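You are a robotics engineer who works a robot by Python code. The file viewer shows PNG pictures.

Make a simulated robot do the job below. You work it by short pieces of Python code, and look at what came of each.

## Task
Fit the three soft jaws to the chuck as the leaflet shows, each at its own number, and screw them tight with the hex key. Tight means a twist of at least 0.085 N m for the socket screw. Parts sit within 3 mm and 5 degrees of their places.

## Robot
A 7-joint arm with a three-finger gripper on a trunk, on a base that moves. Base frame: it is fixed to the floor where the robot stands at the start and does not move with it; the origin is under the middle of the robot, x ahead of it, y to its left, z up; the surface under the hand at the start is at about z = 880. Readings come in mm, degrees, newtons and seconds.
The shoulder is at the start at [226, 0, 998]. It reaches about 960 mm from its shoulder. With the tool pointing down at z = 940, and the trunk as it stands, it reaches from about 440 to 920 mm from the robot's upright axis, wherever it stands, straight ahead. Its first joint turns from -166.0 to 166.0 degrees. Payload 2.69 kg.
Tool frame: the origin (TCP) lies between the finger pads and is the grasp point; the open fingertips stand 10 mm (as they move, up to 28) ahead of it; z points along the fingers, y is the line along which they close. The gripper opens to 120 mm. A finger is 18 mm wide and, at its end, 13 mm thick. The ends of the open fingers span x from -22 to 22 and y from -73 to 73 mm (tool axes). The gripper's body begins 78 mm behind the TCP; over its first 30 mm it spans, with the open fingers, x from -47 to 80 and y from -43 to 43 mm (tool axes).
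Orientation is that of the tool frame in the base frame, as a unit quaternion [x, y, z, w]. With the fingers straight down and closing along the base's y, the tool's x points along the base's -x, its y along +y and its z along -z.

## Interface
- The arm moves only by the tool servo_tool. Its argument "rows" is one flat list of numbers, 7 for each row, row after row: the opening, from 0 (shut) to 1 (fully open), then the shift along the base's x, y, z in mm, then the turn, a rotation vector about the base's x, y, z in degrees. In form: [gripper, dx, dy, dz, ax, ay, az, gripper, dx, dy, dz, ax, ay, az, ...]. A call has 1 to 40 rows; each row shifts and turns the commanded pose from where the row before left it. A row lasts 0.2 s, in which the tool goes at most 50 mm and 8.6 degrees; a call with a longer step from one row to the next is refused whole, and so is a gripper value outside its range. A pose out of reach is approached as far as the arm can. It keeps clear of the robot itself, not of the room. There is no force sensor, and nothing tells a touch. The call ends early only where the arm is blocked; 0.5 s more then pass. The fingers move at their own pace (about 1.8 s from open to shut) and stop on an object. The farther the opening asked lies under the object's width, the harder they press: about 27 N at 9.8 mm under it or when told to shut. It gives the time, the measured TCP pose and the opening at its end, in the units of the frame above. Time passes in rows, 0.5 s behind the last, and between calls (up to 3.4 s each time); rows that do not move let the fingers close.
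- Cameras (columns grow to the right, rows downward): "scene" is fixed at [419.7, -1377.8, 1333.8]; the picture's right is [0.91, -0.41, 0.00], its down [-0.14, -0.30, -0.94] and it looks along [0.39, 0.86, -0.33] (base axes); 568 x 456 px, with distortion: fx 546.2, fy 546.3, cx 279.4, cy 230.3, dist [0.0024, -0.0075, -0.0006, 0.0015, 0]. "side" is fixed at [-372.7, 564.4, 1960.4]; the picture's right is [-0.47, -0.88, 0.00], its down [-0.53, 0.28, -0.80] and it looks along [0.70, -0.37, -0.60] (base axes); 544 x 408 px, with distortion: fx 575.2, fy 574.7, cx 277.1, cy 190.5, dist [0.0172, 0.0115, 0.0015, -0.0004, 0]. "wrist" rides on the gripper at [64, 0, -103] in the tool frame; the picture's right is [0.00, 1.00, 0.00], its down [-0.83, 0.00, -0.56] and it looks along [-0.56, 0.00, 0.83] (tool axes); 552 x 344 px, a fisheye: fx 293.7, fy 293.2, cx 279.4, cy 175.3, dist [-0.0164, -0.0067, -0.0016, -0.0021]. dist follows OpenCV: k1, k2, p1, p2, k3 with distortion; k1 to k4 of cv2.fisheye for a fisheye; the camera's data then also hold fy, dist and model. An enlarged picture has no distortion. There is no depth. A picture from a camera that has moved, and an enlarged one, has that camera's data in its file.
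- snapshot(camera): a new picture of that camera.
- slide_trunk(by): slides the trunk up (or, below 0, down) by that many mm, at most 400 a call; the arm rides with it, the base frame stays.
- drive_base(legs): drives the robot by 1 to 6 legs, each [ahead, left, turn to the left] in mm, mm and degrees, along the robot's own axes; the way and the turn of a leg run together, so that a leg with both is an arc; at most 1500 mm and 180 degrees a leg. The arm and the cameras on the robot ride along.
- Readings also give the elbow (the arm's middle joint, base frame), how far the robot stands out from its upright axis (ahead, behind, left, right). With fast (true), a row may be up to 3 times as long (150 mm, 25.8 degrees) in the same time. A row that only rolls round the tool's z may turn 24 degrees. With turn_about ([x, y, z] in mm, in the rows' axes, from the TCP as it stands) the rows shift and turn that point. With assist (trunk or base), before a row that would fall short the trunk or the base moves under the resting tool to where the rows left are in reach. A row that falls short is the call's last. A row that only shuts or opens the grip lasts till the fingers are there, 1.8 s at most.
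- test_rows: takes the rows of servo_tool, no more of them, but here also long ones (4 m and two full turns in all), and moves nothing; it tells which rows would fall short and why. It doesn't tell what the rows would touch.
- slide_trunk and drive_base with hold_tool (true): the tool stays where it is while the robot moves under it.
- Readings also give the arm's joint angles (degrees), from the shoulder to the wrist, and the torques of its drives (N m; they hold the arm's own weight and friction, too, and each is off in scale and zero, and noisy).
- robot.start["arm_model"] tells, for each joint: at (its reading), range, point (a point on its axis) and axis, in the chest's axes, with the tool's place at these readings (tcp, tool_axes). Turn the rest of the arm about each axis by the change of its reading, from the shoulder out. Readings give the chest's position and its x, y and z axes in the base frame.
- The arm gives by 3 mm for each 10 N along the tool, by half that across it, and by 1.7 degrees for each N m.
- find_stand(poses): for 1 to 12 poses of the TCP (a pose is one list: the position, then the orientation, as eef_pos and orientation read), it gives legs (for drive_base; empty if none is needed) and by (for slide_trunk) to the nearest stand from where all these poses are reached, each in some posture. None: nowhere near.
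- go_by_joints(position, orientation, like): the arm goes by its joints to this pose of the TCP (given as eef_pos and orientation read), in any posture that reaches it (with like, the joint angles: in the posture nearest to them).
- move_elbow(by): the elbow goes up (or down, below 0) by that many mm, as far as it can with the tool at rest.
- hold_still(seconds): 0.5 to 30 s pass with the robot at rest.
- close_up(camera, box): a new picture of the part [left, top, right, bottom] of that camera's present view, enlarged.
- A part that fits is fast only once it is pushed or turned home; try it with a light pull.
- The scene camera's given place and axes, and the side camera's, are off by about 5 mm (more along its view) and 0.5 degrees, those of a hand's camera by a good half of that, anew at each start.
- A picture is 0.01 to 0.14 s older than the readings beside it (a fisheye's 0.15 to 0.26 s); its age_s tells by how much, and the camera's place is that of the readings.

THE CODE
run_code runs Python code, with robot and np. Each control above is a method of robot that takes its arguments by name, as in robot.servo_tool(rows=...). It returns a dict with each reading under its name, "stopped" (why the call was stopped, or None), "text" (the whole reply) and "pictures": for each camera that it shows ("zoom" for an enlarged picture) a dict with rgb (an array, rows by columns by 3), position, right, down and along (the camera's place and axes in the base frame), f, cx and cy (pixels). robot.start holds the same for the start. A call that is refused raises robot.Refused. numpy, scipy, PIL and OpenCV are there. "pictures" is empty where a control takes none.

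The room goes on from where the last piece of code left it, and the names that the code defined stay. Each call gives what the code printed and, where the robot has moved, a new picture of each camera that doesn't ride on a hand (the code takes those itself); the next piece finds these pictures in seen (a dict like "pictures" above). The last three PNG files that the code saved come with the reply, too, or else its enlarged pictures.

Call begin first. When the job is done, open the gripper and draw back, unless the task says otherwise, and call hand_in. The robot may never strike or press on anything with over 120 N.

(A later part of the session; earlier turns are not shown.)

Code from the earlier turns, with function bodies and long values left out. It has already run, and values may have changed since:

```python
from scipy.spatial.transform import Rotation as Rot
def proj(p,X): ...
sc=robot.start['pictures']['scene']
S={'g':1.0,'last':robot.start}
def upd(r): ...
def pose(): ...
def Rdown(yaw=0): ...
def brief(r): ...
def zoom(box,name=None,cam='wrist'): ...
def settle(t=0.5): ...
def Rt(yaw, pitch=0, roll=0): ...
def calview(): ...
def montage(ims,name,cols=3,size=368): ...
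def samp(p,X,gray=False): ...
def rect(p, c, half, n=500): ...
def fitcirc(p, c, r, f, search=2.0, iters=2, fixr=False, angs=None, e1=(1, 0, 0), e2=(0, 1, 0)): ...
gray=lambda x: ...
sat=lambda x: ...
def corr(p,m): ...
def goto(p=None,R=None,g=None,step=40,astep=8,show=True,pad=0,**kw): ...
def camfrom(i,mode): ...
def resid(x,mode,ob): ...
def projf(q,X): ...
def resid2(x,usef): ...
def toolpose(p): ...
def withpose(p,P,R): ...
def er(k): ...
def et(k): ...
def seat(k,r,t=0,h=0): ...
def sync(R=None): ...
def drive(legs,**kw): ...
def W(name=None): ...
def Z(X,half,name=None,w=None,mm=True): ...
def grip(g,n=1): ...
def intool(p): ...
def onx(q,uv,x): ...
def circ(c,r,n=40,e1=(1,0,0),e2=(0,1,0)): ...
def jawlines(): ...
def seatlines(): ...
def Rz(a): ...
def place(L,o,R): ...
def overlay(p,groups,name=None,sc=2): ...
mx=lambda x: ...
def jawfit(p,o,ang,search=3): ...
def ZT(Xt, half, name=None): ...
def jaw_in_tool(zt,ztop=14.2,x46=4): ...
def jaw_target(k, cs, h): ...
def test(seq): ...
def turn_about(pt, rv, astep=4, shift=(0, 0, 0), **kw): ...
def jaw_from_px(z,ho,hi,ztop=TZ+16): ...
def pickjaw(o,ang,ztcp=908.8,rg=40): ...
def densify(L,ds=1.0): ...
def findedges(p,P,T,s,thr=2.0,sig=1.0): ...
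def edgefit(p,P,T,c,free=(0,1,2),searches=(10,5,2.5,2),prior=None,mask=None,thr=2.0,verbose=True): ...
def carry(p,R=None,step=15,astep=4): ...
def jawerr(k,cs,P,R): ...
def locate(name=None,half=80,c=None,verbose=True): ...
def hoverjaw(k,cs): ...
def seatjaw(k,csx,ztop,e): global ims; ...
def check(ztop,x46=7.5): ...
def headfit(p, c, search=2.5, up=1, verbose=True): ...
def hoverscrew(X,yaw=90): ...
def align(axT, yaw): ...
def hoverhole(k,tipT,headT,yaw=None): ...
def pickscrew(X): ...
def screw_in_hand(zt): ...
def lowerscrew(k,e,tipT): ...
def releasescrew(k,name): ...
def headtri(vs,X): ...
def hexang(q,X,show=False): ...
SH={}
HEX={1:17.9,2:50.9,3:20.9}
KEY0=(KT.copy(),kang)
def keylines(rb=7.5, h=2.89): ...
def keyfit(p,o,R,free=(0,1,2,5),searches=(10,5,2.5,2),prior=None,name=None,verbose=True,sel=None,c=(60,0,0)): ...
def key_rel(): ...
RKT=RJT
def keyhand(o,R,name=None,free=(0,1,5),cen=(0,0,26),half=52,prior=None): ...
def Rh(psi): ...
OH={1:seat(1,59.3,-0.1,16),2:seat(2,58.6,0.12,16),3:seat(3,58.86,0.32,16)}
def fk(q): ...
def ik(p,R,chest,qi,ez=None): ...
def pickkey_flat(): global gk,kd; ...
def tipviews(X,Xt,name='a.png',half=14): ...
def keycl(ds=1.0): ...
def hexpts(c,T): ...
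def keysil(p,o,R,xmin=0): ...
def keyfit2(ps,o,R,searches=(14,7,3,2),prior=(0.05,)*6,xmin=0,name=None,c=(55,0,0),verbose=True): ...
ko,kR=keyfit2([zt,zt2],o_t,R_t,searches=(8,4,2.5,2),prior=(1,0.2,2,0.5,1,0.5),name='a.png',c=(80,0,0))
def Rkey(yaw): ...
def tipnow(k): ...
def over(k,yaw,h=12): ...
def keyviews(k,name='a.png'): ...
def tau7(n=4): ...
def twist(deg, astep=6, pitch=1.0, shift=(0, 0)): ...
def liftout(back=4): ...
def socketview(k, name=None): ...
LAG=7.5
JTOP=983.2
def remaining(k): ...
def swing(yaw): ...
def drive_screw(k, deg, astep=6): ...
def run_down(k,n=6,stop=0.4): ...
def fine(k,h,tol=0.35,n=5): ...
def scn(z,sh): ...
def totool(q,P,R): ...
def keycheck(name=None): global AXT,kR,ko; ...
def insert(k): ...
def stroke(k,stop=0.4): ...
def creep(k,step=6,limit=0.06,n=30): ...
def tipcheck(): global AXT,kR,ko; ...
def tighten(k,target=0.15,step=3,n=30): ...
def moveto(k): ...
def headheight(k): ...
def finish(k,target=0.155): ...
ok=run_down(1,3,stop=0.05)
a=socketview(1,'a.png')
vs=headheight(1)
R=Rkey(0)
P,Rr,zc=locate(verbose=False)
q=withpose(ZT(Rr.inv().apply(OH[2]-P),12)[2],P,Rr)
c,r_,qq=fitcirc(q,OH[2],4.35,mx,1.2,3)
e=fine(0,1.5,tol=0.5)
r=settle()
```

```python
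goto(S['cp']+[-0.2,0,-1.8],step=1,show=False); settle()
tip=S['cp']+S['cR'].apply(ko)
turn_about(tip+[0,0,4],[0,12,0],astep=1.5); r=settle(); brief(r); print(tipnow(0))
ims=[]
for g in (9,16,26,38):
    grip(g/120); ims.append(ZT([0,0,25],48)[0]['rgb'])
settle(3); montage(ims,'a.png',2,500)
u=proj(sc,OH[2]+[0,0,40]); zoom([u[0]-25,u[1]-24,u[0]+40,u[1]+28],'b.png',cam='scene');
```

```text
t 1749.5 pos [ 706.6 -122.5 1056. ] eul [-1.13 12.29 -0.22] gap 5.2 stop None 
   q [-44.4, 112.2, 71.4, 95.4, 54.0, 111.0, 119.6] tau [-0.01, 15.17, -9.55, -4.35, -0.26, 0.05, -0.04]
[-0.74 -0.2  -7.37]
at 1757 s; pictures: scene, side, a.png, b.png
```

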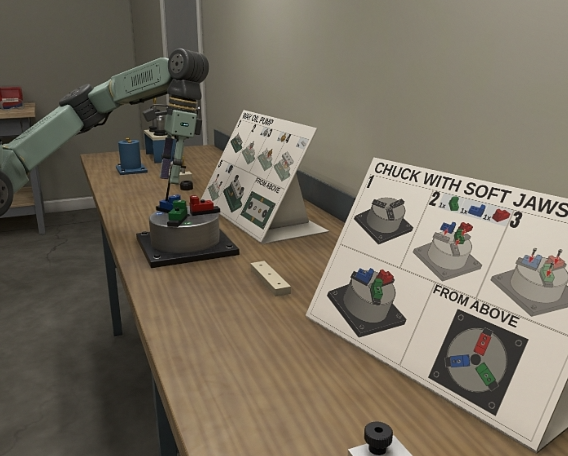

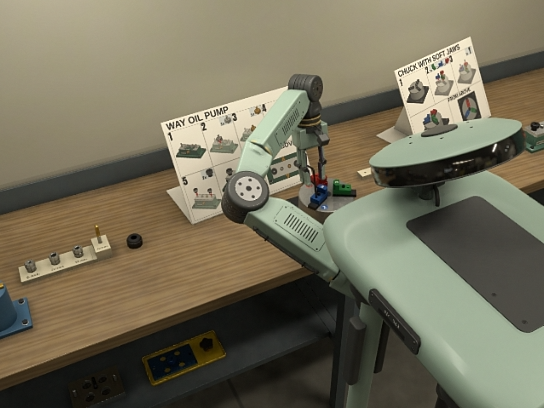

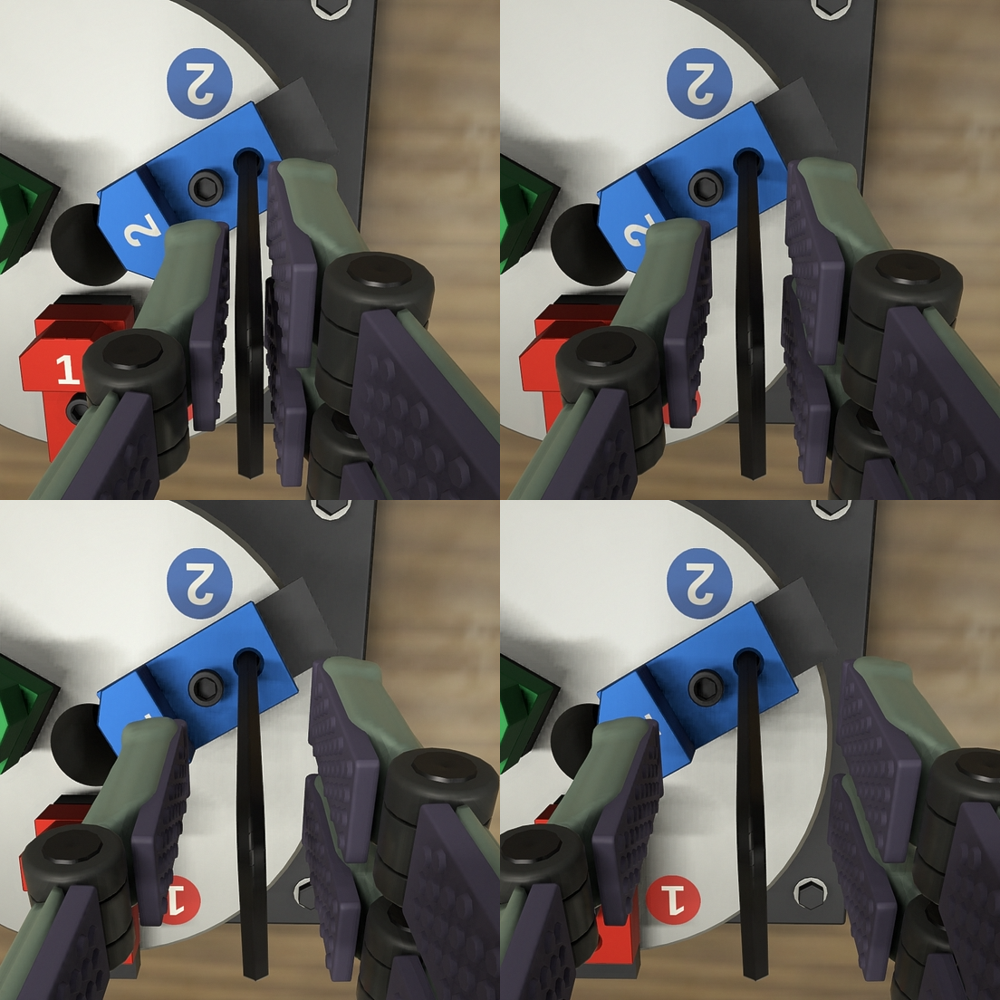

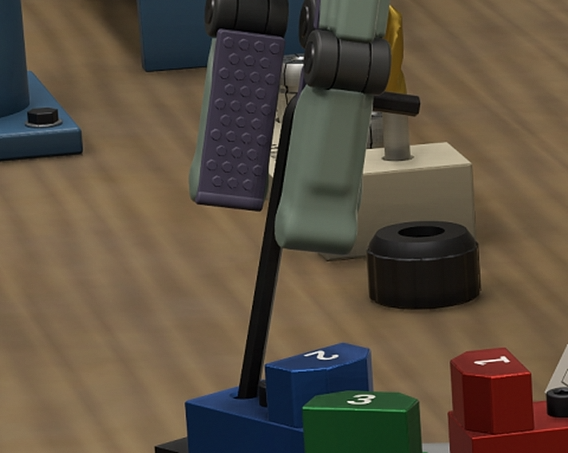

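```python
goto(S['cp']+S['cR'].apply([55,0,0]),step=8,show=False); goto([635,-122,1058],Rdown(0),g=60/120,step=10,astep=4,show=False); settle()
P,Rr,zc=locate(verbose=False); KV=[withpose(ZT(Rr.inv().apply(OH[2]+[18,0,42]-P),60)[2],P,Rr)]
goto([620,20,1060],step=25,show=False); goto([690,30,1060],Rdown(90),show=False)
drive([[-55,0,0]],hold_tool=True)
for pit in (25,50,72,90):
    goto([690,30,1060],Rt(90,pit),astep=6,show=False); el=S['last']['elbow']
    if el[2]<1080: r=upd(robot.move_elbow(by=float(1130-el[2]))); sync()
    print(pit,S['last']['elbow'],S['last']['joint angles'])
goto([695,-50,1050],Rh(-90),g=100/120,step=15,show=False); settle()
P,Rr,zc=locate(); KV.append(withpose(ZT(Rr.inv().apply(OH[2]+[18,0,42]-P),60)[2],P,Rr))
Rk0=Rot.from_euler('y',13.5,degrees=True)*Rot.from_matrix(np.c_[[0,0,1],[1,0,0],[0,1,0]])
ok_,Rk=keyfit2(KV,OH[2]+[-0.6,0,-7.5],Rk0,xmin=14,name='a.png'); print(ok_-OH[2],Rk.as_matrix())
```

```text
base [7.4, -53.3, -0.3] tcp [ 687.99   29.2  1073.53] chest [133.2, -51.0, 1033.1]
25 [380.4, 264.8, 1138.2] [-70.4, 104.6, 67.8, 93.2, 51.2, 97.2, 55.8]
50 [347.4, 278.5, 1125.4] [-77.3, 103.8, 77.2, 91.0, 28.4, 85.3, 70.0]
72 [327.1, 287.0, 1127.4] [-80.2, 105.0, 90.3, 90.6, 3.2, 79.9, 87.3]
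90 [334.8, 282.7, 1125.9] [-78.7, 107.1, 102.9, 90.5, -19.1, 82.1, 102.8]
  edgefit [ 0.85 -0.63  1.03  0.05  0.03  0.04] inliers 521 of 572 rms 0.19
  keyfit [-0.78  0.06  0.18  0.05 -0.46  1.06] 434 of 439
[-0.94 -0.12 -7.42] [[ 0.23  0.97 -0.02]
 [ 0.    0.02  1.  ]
 [ 0.97 -0.23  0.  ]]
at 1779 s; pictures: scene, side, a.png
```

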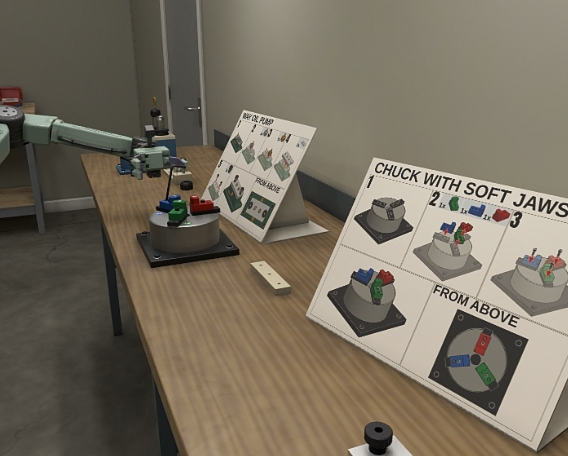

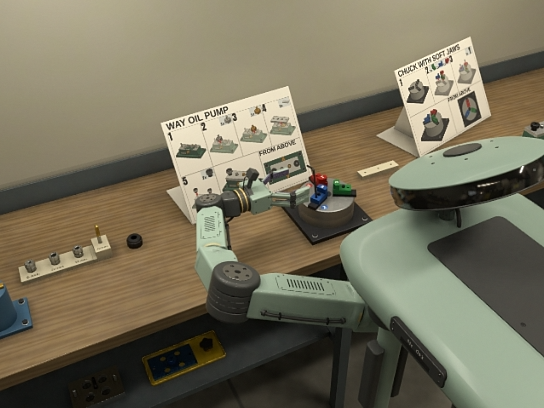

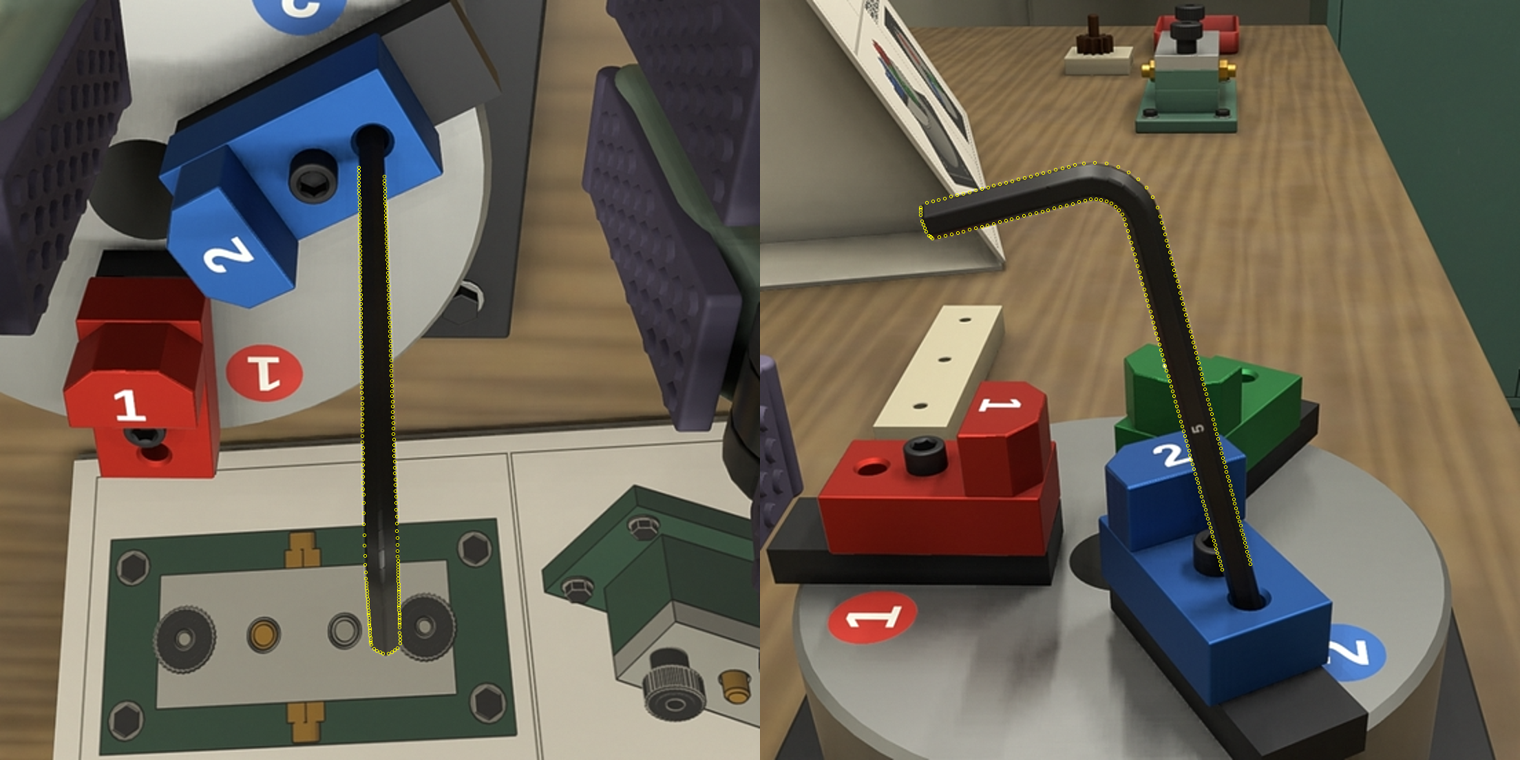

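```python
KO3=np.array([-60,0,21.0]); Rg=Rk*RKT.inv(); pg=ok_-Rg.apply(KO3); print(pg)
goto(pg+Rg.apply([0,0,-25]),Rg,g=34/120,step=8,astep=3,show=False); settle()
P,Rr,zc=locate(); e=P-S['cp']; print(e)
goto(pg-e,step=4,show=False); r=settle(); brief(r); print(r['elbow'])
P,Rr,zc=locate(); o_t,R_t=Rr.inv().apply(ok_-P),Rr.inv()*Rk; print('key in tool',o_t,(Rr*Rg.inv()).as_rotvec(degrees=True))
zt=ZT([0,0,20],52)[0]; overlay(zt,[(place(keylines(),o_t,R_t),'yellow')],'a.png',1);
if abs(o_t[1])<2 and abs(o_t[2]-21)<2:
    grip(10/120); r=grip(0); brief(r)
    rv=(Rh(-90)*S['cR'].inv()).as_rotvec(degrees=True)
    turn_about(S['cp']+S['cR'].apply([-56,0,21]),rv*0.6,astep=1.5,shift=(0,0,2))
    goto(S['cp']+S['cR'].apply([14,0,0]),step=1.5,show=False); r=settle(); brief(r)
    zt=ZT([0,0,20],52)[0]; overlay(zt,[(place(keylines(),o_t,R_t),'yellow')],'b.png',1)
```

```text
[ 697.78 -100.53 1034.25]
  edgefit [ 1.31 -0.14  1.05  0.54 -0.29  0.11] inliers 337 of 457 rms 0.32
[ 1.11  1.56 -1.67]
t 1783.0 pos [ 696.1 -102.3 1035.4] eul [102.4   -1.06 -90.23] gap 34.3 stop None 
   q [-72.3, 108.4, 104.3, 105.0, -25.0, 62.4, 98.0] tau [-0.32, 15.42, -10.59, -3.43, -1.34, 0.52, -0.07]
[368.3, 265.3, 1135.8]
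  edgefit [ 0.48 -0.3   1.04  0.18  0.13 -0.15] inliers 411 of 506 rms 0.2
key in tool [-59.7   -0.86  19.86] [-0.46 -0.42  0.08]
t 1785.6 pos [ 696.2 -102.4 1035.4] eul [102.34  -1.13 -90.28] gap 5.9 stop None 
   q [-72.3, 108.4, 104.3, 105.0, -25.0, 62.4, 98.1] tau [-0.5, 15.12, -10.47, -3.09, -1.33, 0.57, -0.07]
t 1790.1 pos [ 689.9 -102.1 1053.6] eul [ 94.98  -0.05 -89.94] gap 5.9 stop None 
   q [-73.4, 107.8, 101.3, 105.4, -22.7, 62.5, 102.1] tau [-0.14, 14.7, -10.69, -3.36, -1.43, 0.39, -0.05]
at 1790 s; pictures: scene, side, a.png, b.png
```

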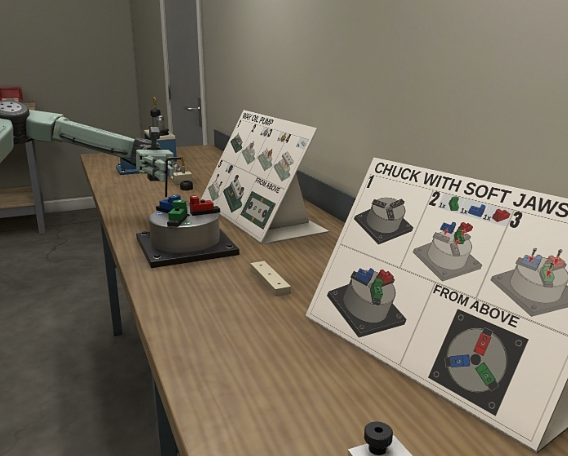

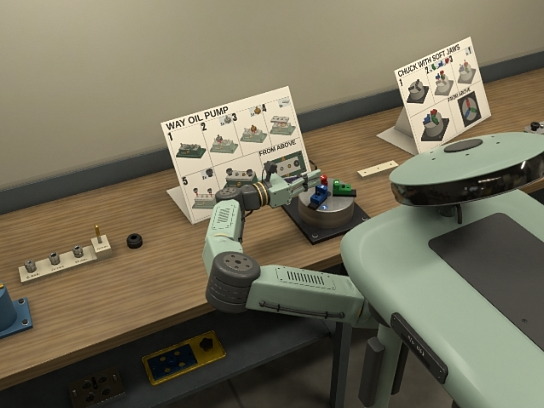

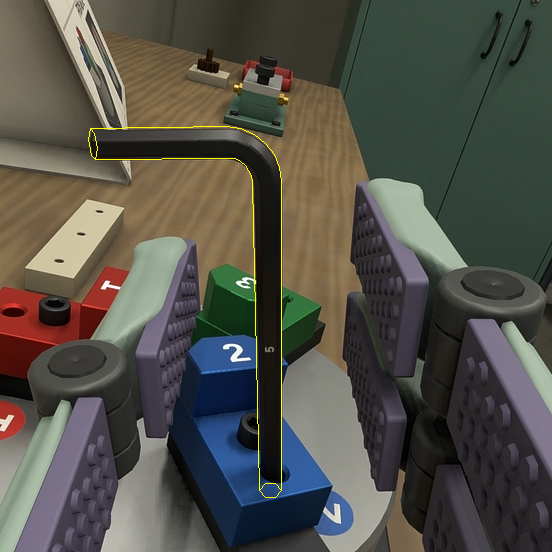

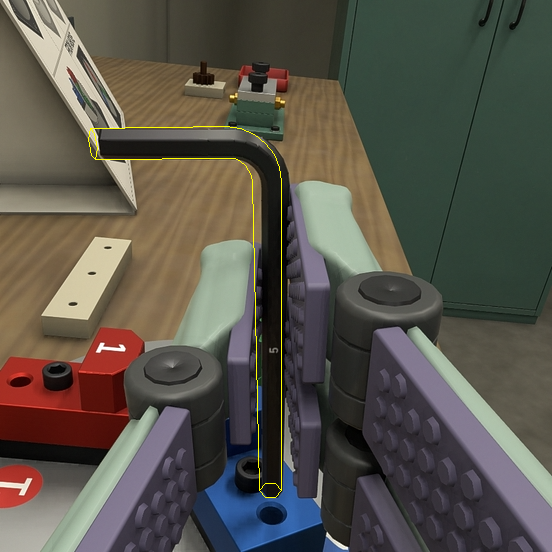

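```python
ko=np.array([-59.8,-0.3,20.0]); kR=RKT
carry([690,-60,1065],Rh(-90),step=6); carry([690,20,1050],step=8)
for pp,pit in (([692,25,1030],70),([698,30,1005],48),([705,35,975],25),([715,45,945],0)):
    carry(pp,Rt(90,pit),step=8,astep=2.5); r=settle(); print(pit,r['finger_gap'],r['elbow'])
    if r['finger_gap']<4: raise RuntimeError('lost')
carry([715,50,930],Rdown(180),astep=4); print(S['last']['finger_gap'])
drive([[10,510,0]]); print(S['last']['finger_gap'],S['last']['elbow'])
W('a.png');
```

```text
70 5.9 [332.6, 278.3, 1144.2]
48 5.9 [340.3, 272.7, 1150.2]
25 5.9 [368.4, 260.6, 1155.8]
0 5.9 [407.0, 238.0, 1163.5]
5.9
base [19.9, 458.3, -0.1] tcp [728.14 559.26 927.75] chest [146.3, 458.1, 1033.0]
5.9 [421.2, 751.2, 1154.2]
at 1816 s; pictures: scene, side, a.png
```

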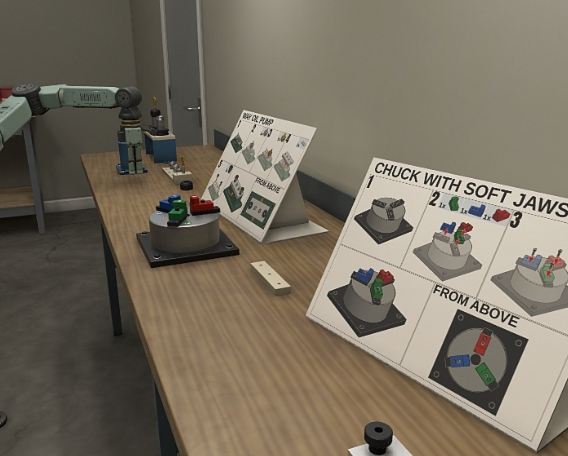

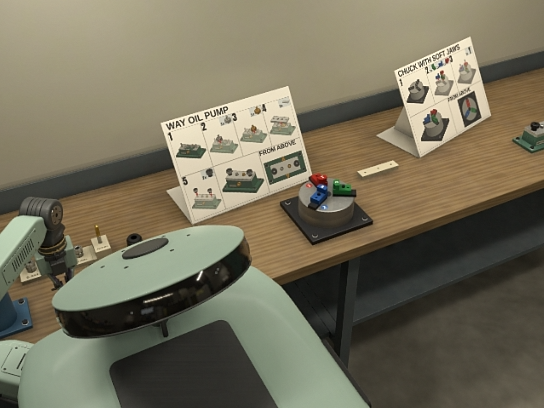

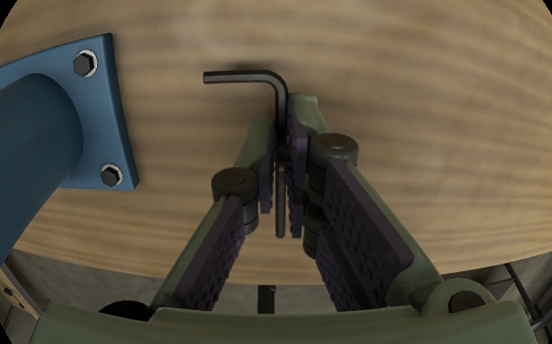

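```python
carry([720,560,970],step=8); drive([[0,108,0]],hold_tool=True); carry([715,580,970],Rdown(240),astep=4)
drive([[186,0,0]]); print(S['last']['finger_gap'],S['last']['elbow'])
KT,kang=KEY0; Rp=Rdown(kang-180); pp=KT-Rp.apply(ko); print(pp)
test([([1000,620,968],Rdown(280)),([pp[0],pp[1],940],Rp),([pp[0],pp[1],907],Rp)])
carry([1000,620,968],Rdown(280),step=10,astep=3); carry([pp[0],pp[1],935],Rp,step=8,astep=3); carry([pp[0],pp[1],911],step=4); r=settle(); brief(r); print(r['elbow'])
zt=ZT([0,0,20],52)[0]; overlay(zt,[(place(keylines(),ko,kR),'yellow')],'a.png',1);
```

```text
base [20.4, 564.1, -0.4] tcp [720.15 558.35 969.66] chest [146.7, 565.3, 1032.5]
base [205.5, 565.2, -0.7] tcp [899.41 579.29 969.61] chest [330.8, 564.1, 1032.7]
5.9 [633.7, 828.6, 1169.8]
[1064.12  663.24  902.  ]
every row is in reach
t 1834.7 pos [1063.2  662.9  911.2] eul [-58.92  -0.1   -0.06] gap 5.9 stop None 
   q [-41.4, 105.8, 96.4, 63.6, 73.0, 91.3, -143.0] tau [-0.31, 22.84, -9.03, -3.8, 0.08, -0.09, -0.04]
[719.1, 766.5, 1127.0]
at 1835 s; pictures: scene, side, a.png
```

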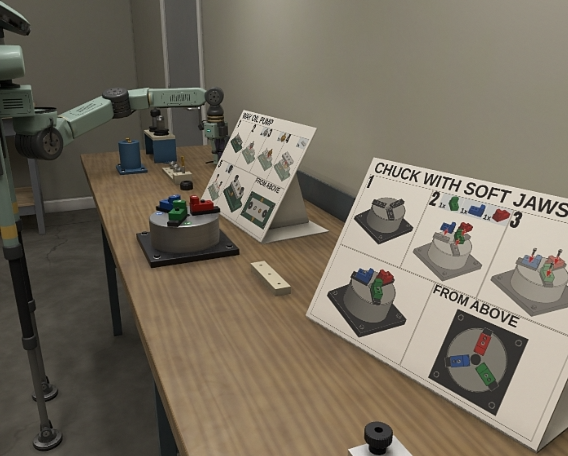

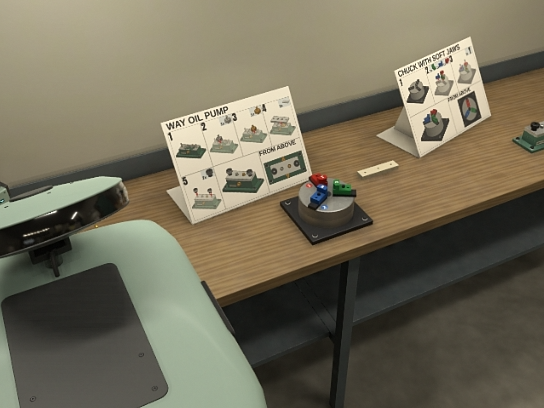

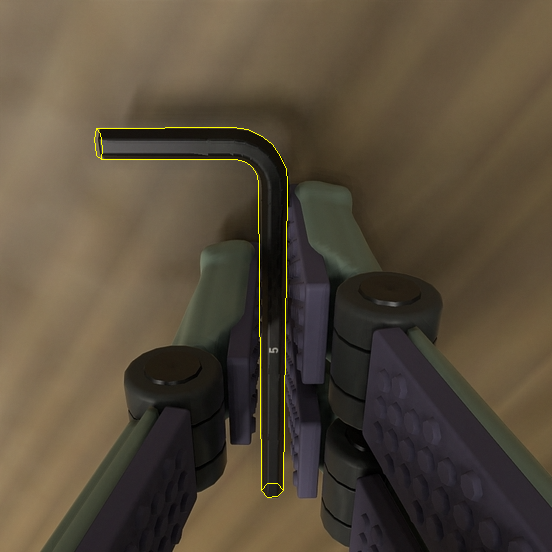

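```python
print(S['cp'], S['last']['eef_pos'] if 'eef_pos' in S['last'] else S['last'].keys())
import inspect
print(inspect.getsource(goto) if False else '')
print(KT,kang)
W('w0.png')
```

```text
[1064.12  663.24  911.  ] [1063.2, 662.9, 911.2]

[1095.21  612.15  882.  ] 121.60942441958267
at 1835 s; pictures: w0.png
```

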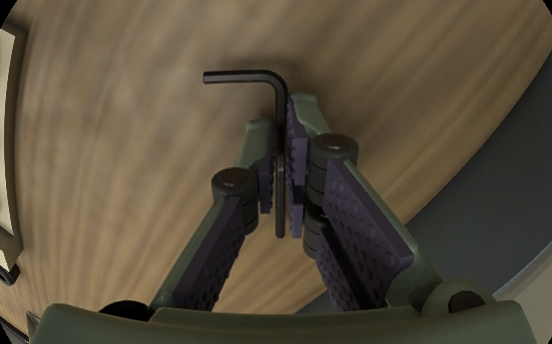

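```python
R=Rdown(kang-180)
p=S['cp'].copy()
goto([p[0],p[1],909],R,show=True) if False else None
carry([p[0],p[1],909.0],R,2,2)
brief(S['last']) if False else print(S['last']['eef_pos'])
grip(10/120)
grip(18/120)
W('w1.png')
print(S['last']['eef_pos'])
```

```text
[1062.4, 661.6, 909.9]
[1062.4, 661.6, 909.5]
at 1838 s; pictures: scene, side, w1.png
```

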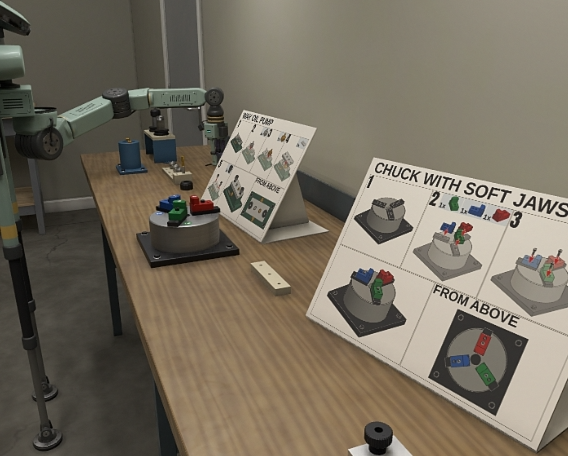

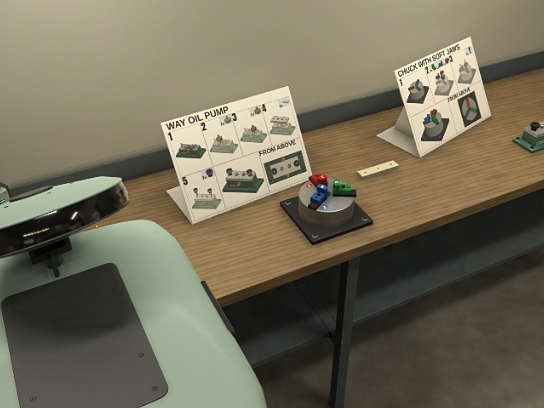

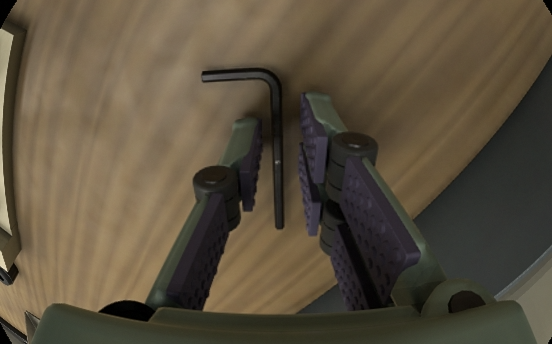

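```python
p=S['cp'].copy()
goto([p[0],p[1],960],R)
goto([p[0],p[1],1000],R)
grip(0.6)
print(S['last']['eef_pos'])
W('w2.png')
gk=KT+Rz(kang).apply([60,0,0]); z=Z(gk,55)
print(keyfit(z,KT,Rz(kang),free=(0,1,5),name='a.png'))
```

```text
t 1838.4 pos [1062.5  661.4  961.4] eul [-58.41  -0.16   0.04] gap 17.8 stop None 
   q [-39.9, 109.3, 94.8, 59.5, 70.9, 95.6, -141.6] tau [0.22, 21.55, -8.3, -3.97, 0.17, -0.11, -0.07]
t 1839.0 pos [1062.9  663.4 1000.5] eul [-58.41  -0.16   0.04] gap 17.8 stop None 
   q [-38.5, 112.0, 93.7, 55.5, 69.7, 99.2, -139.8] tau [0.06, 21.94, -8.06, -3.61, 0.14, -0.2, -0.04]
[1062.9, 663.2, 1000.5]
  edgefit [-1.4  -1.54  0.    0.    0.    0.28] inliers 174 of 330 rms 0.37
(array([1094.06,  610.77,  882.  ]), Rotation.from_matrix(array([[-0.53, -0.85,  0.  ],
                            [ 0.85, -0.53,  0.  ],
                            [ 0.  ,  0.  ,  1.  ]])))
at 1841 s; pictures: scene, side, w2.png, a.png
```

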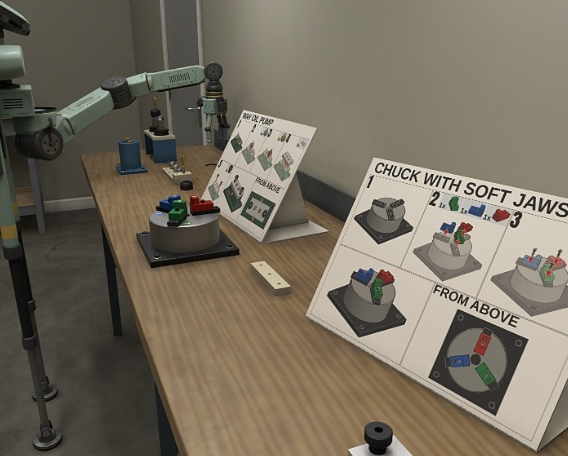

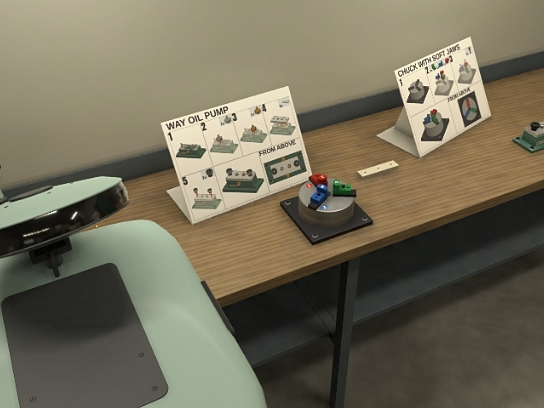

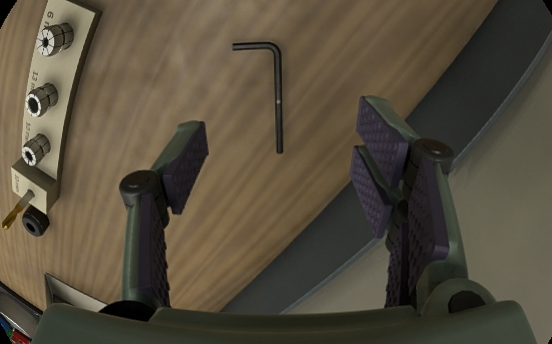

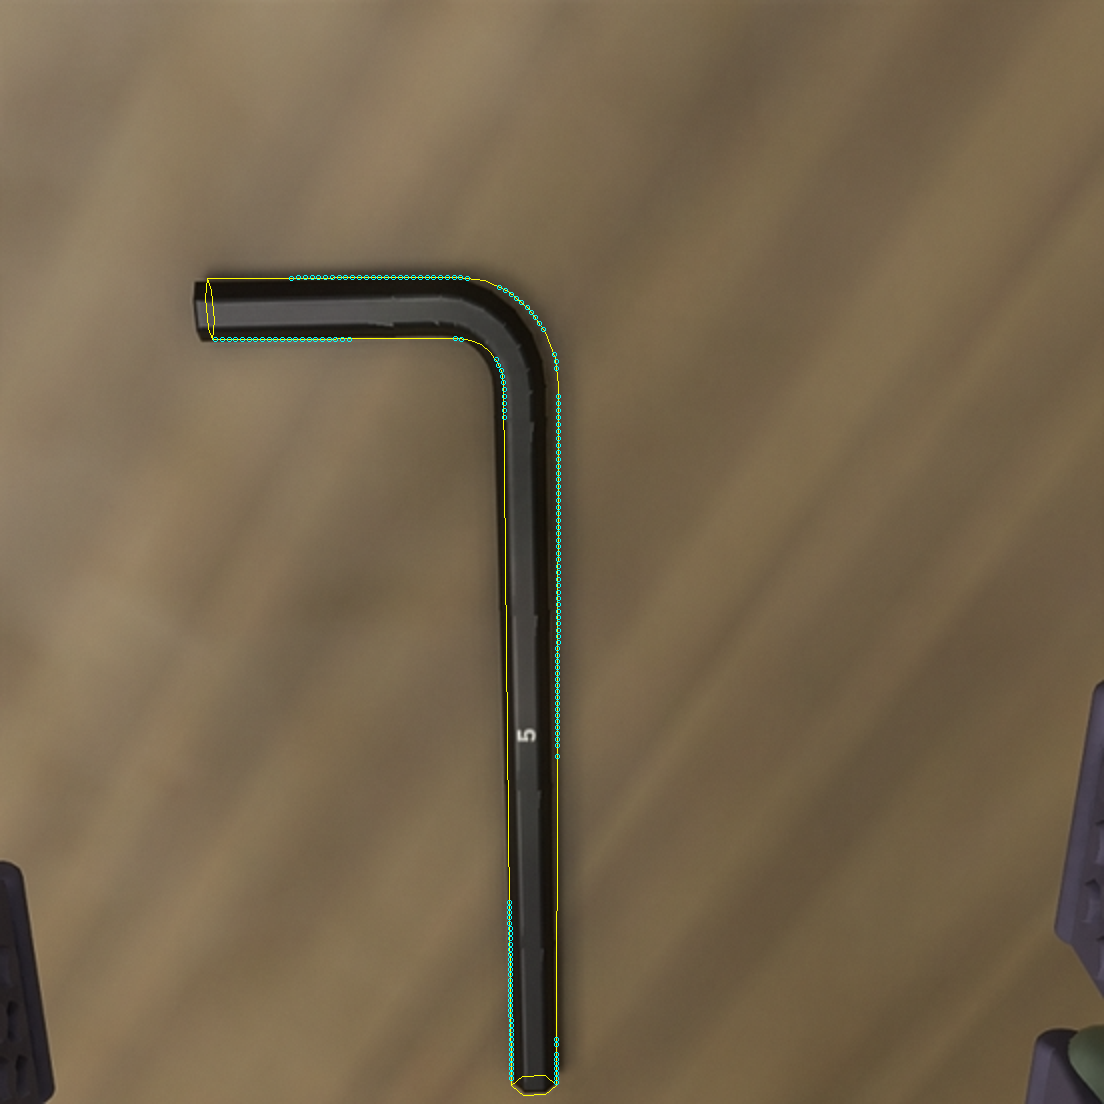

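```python
goto([1040,650,1070],R)
grip(1.0)
goto([910,570,1080],Rdown(270))
drive([[-190,0,0]])
print(S['last']['eef_pos'])
zoom([140,175,235,250],'b.png',cam='scene')
zoom([275,160,375,245],'c.png',cam='side')
zoom([350,150,568,440],'d.png',cam='scene')
```

```text
t 1841.5 pos [1036.4  650.8 1069.9] eul [-58.57  -0.16   0.04] gap 71.6 stop None 
   q [-39.2, 117.8, 90.6, 55.6, 66.3, 104.6, -141.2] tau [0.11, 20.66, -7.61, -4.41, 0.04, -0.02, -0.01]
t 1844.3 pos [ 910.6  569.9 1079.8] eul [-90.24  -0.16   0.16] gap 119.7 stop None 
   q [-54.0, 119.9, 75.0, 90.8, 59.3, 102.6, -134.4] tau [-0.78, 15.02, -9.76, -4.99, 0.0, -0.19, -0.03]
base [11.6, 567.4, -0.6] tcp [ 719.   570.7 1079.9] chest [141.1, 566.7, 1033.0]
[718.0, 570.9, 1079.2]
at 1847 s; pictures: scene, side, b.png, c.png, d.png
```

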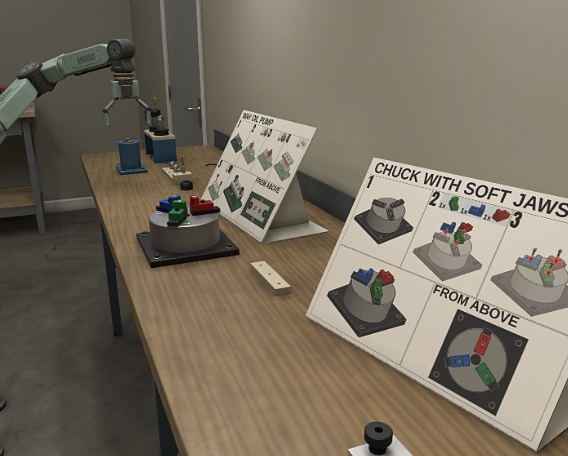

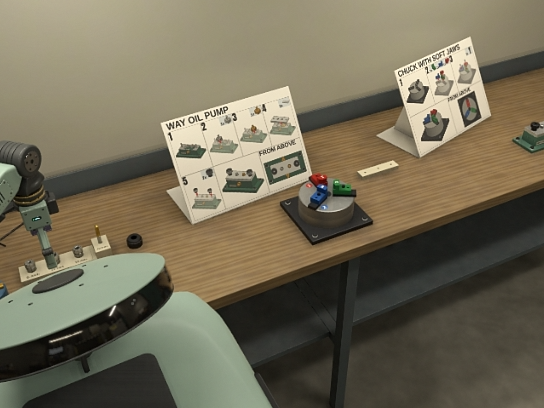

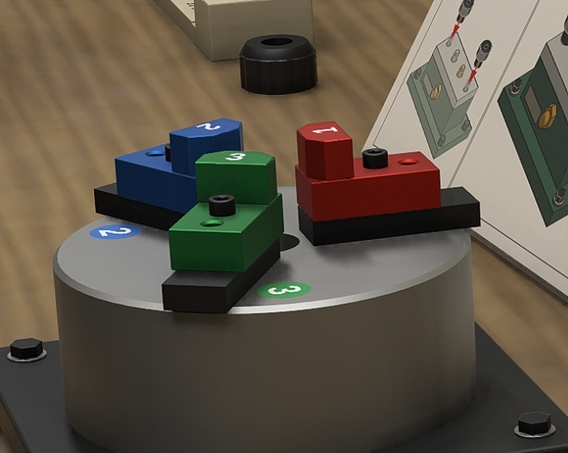

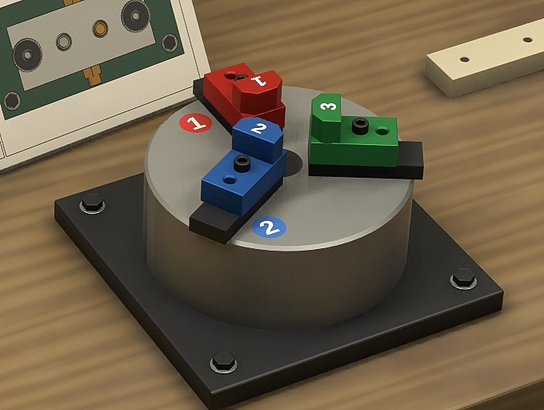

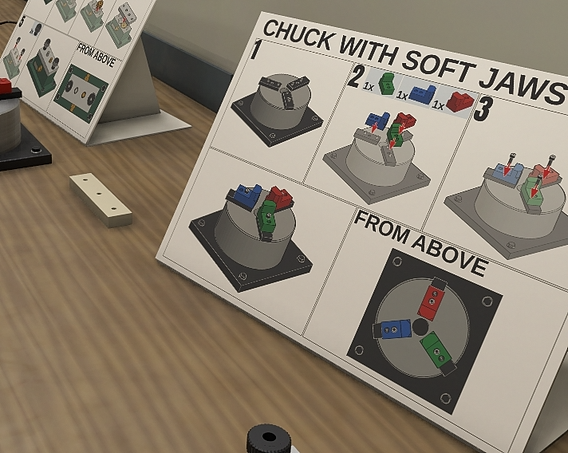

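```python
zoom([425,305,535,420],'b.png',cam='scene')
zoom([320,255,415,340],'c.png',cam='scene')
```

```text
at 1847 s; pictures: b.png, c.png
```

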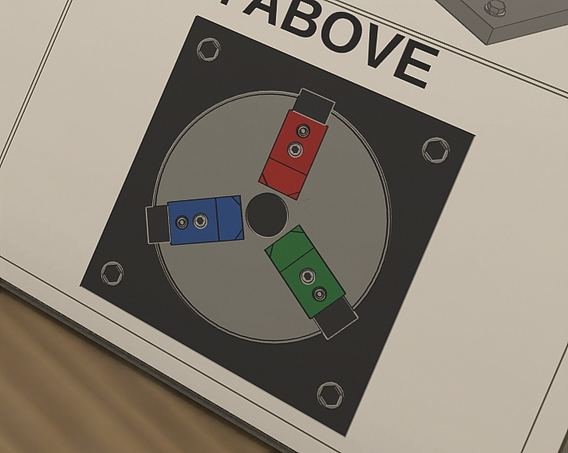

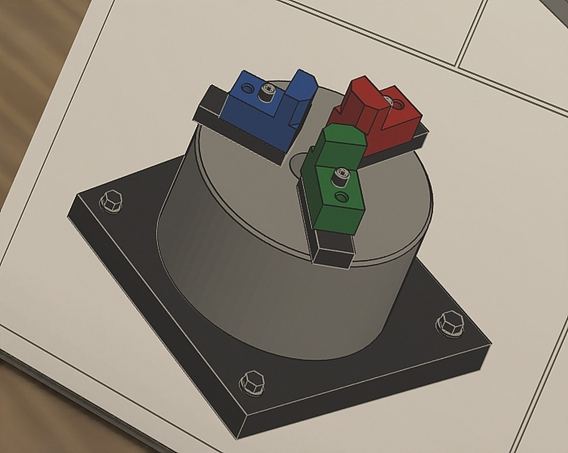

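Request:
hand_in()

```text
Handed in.
```

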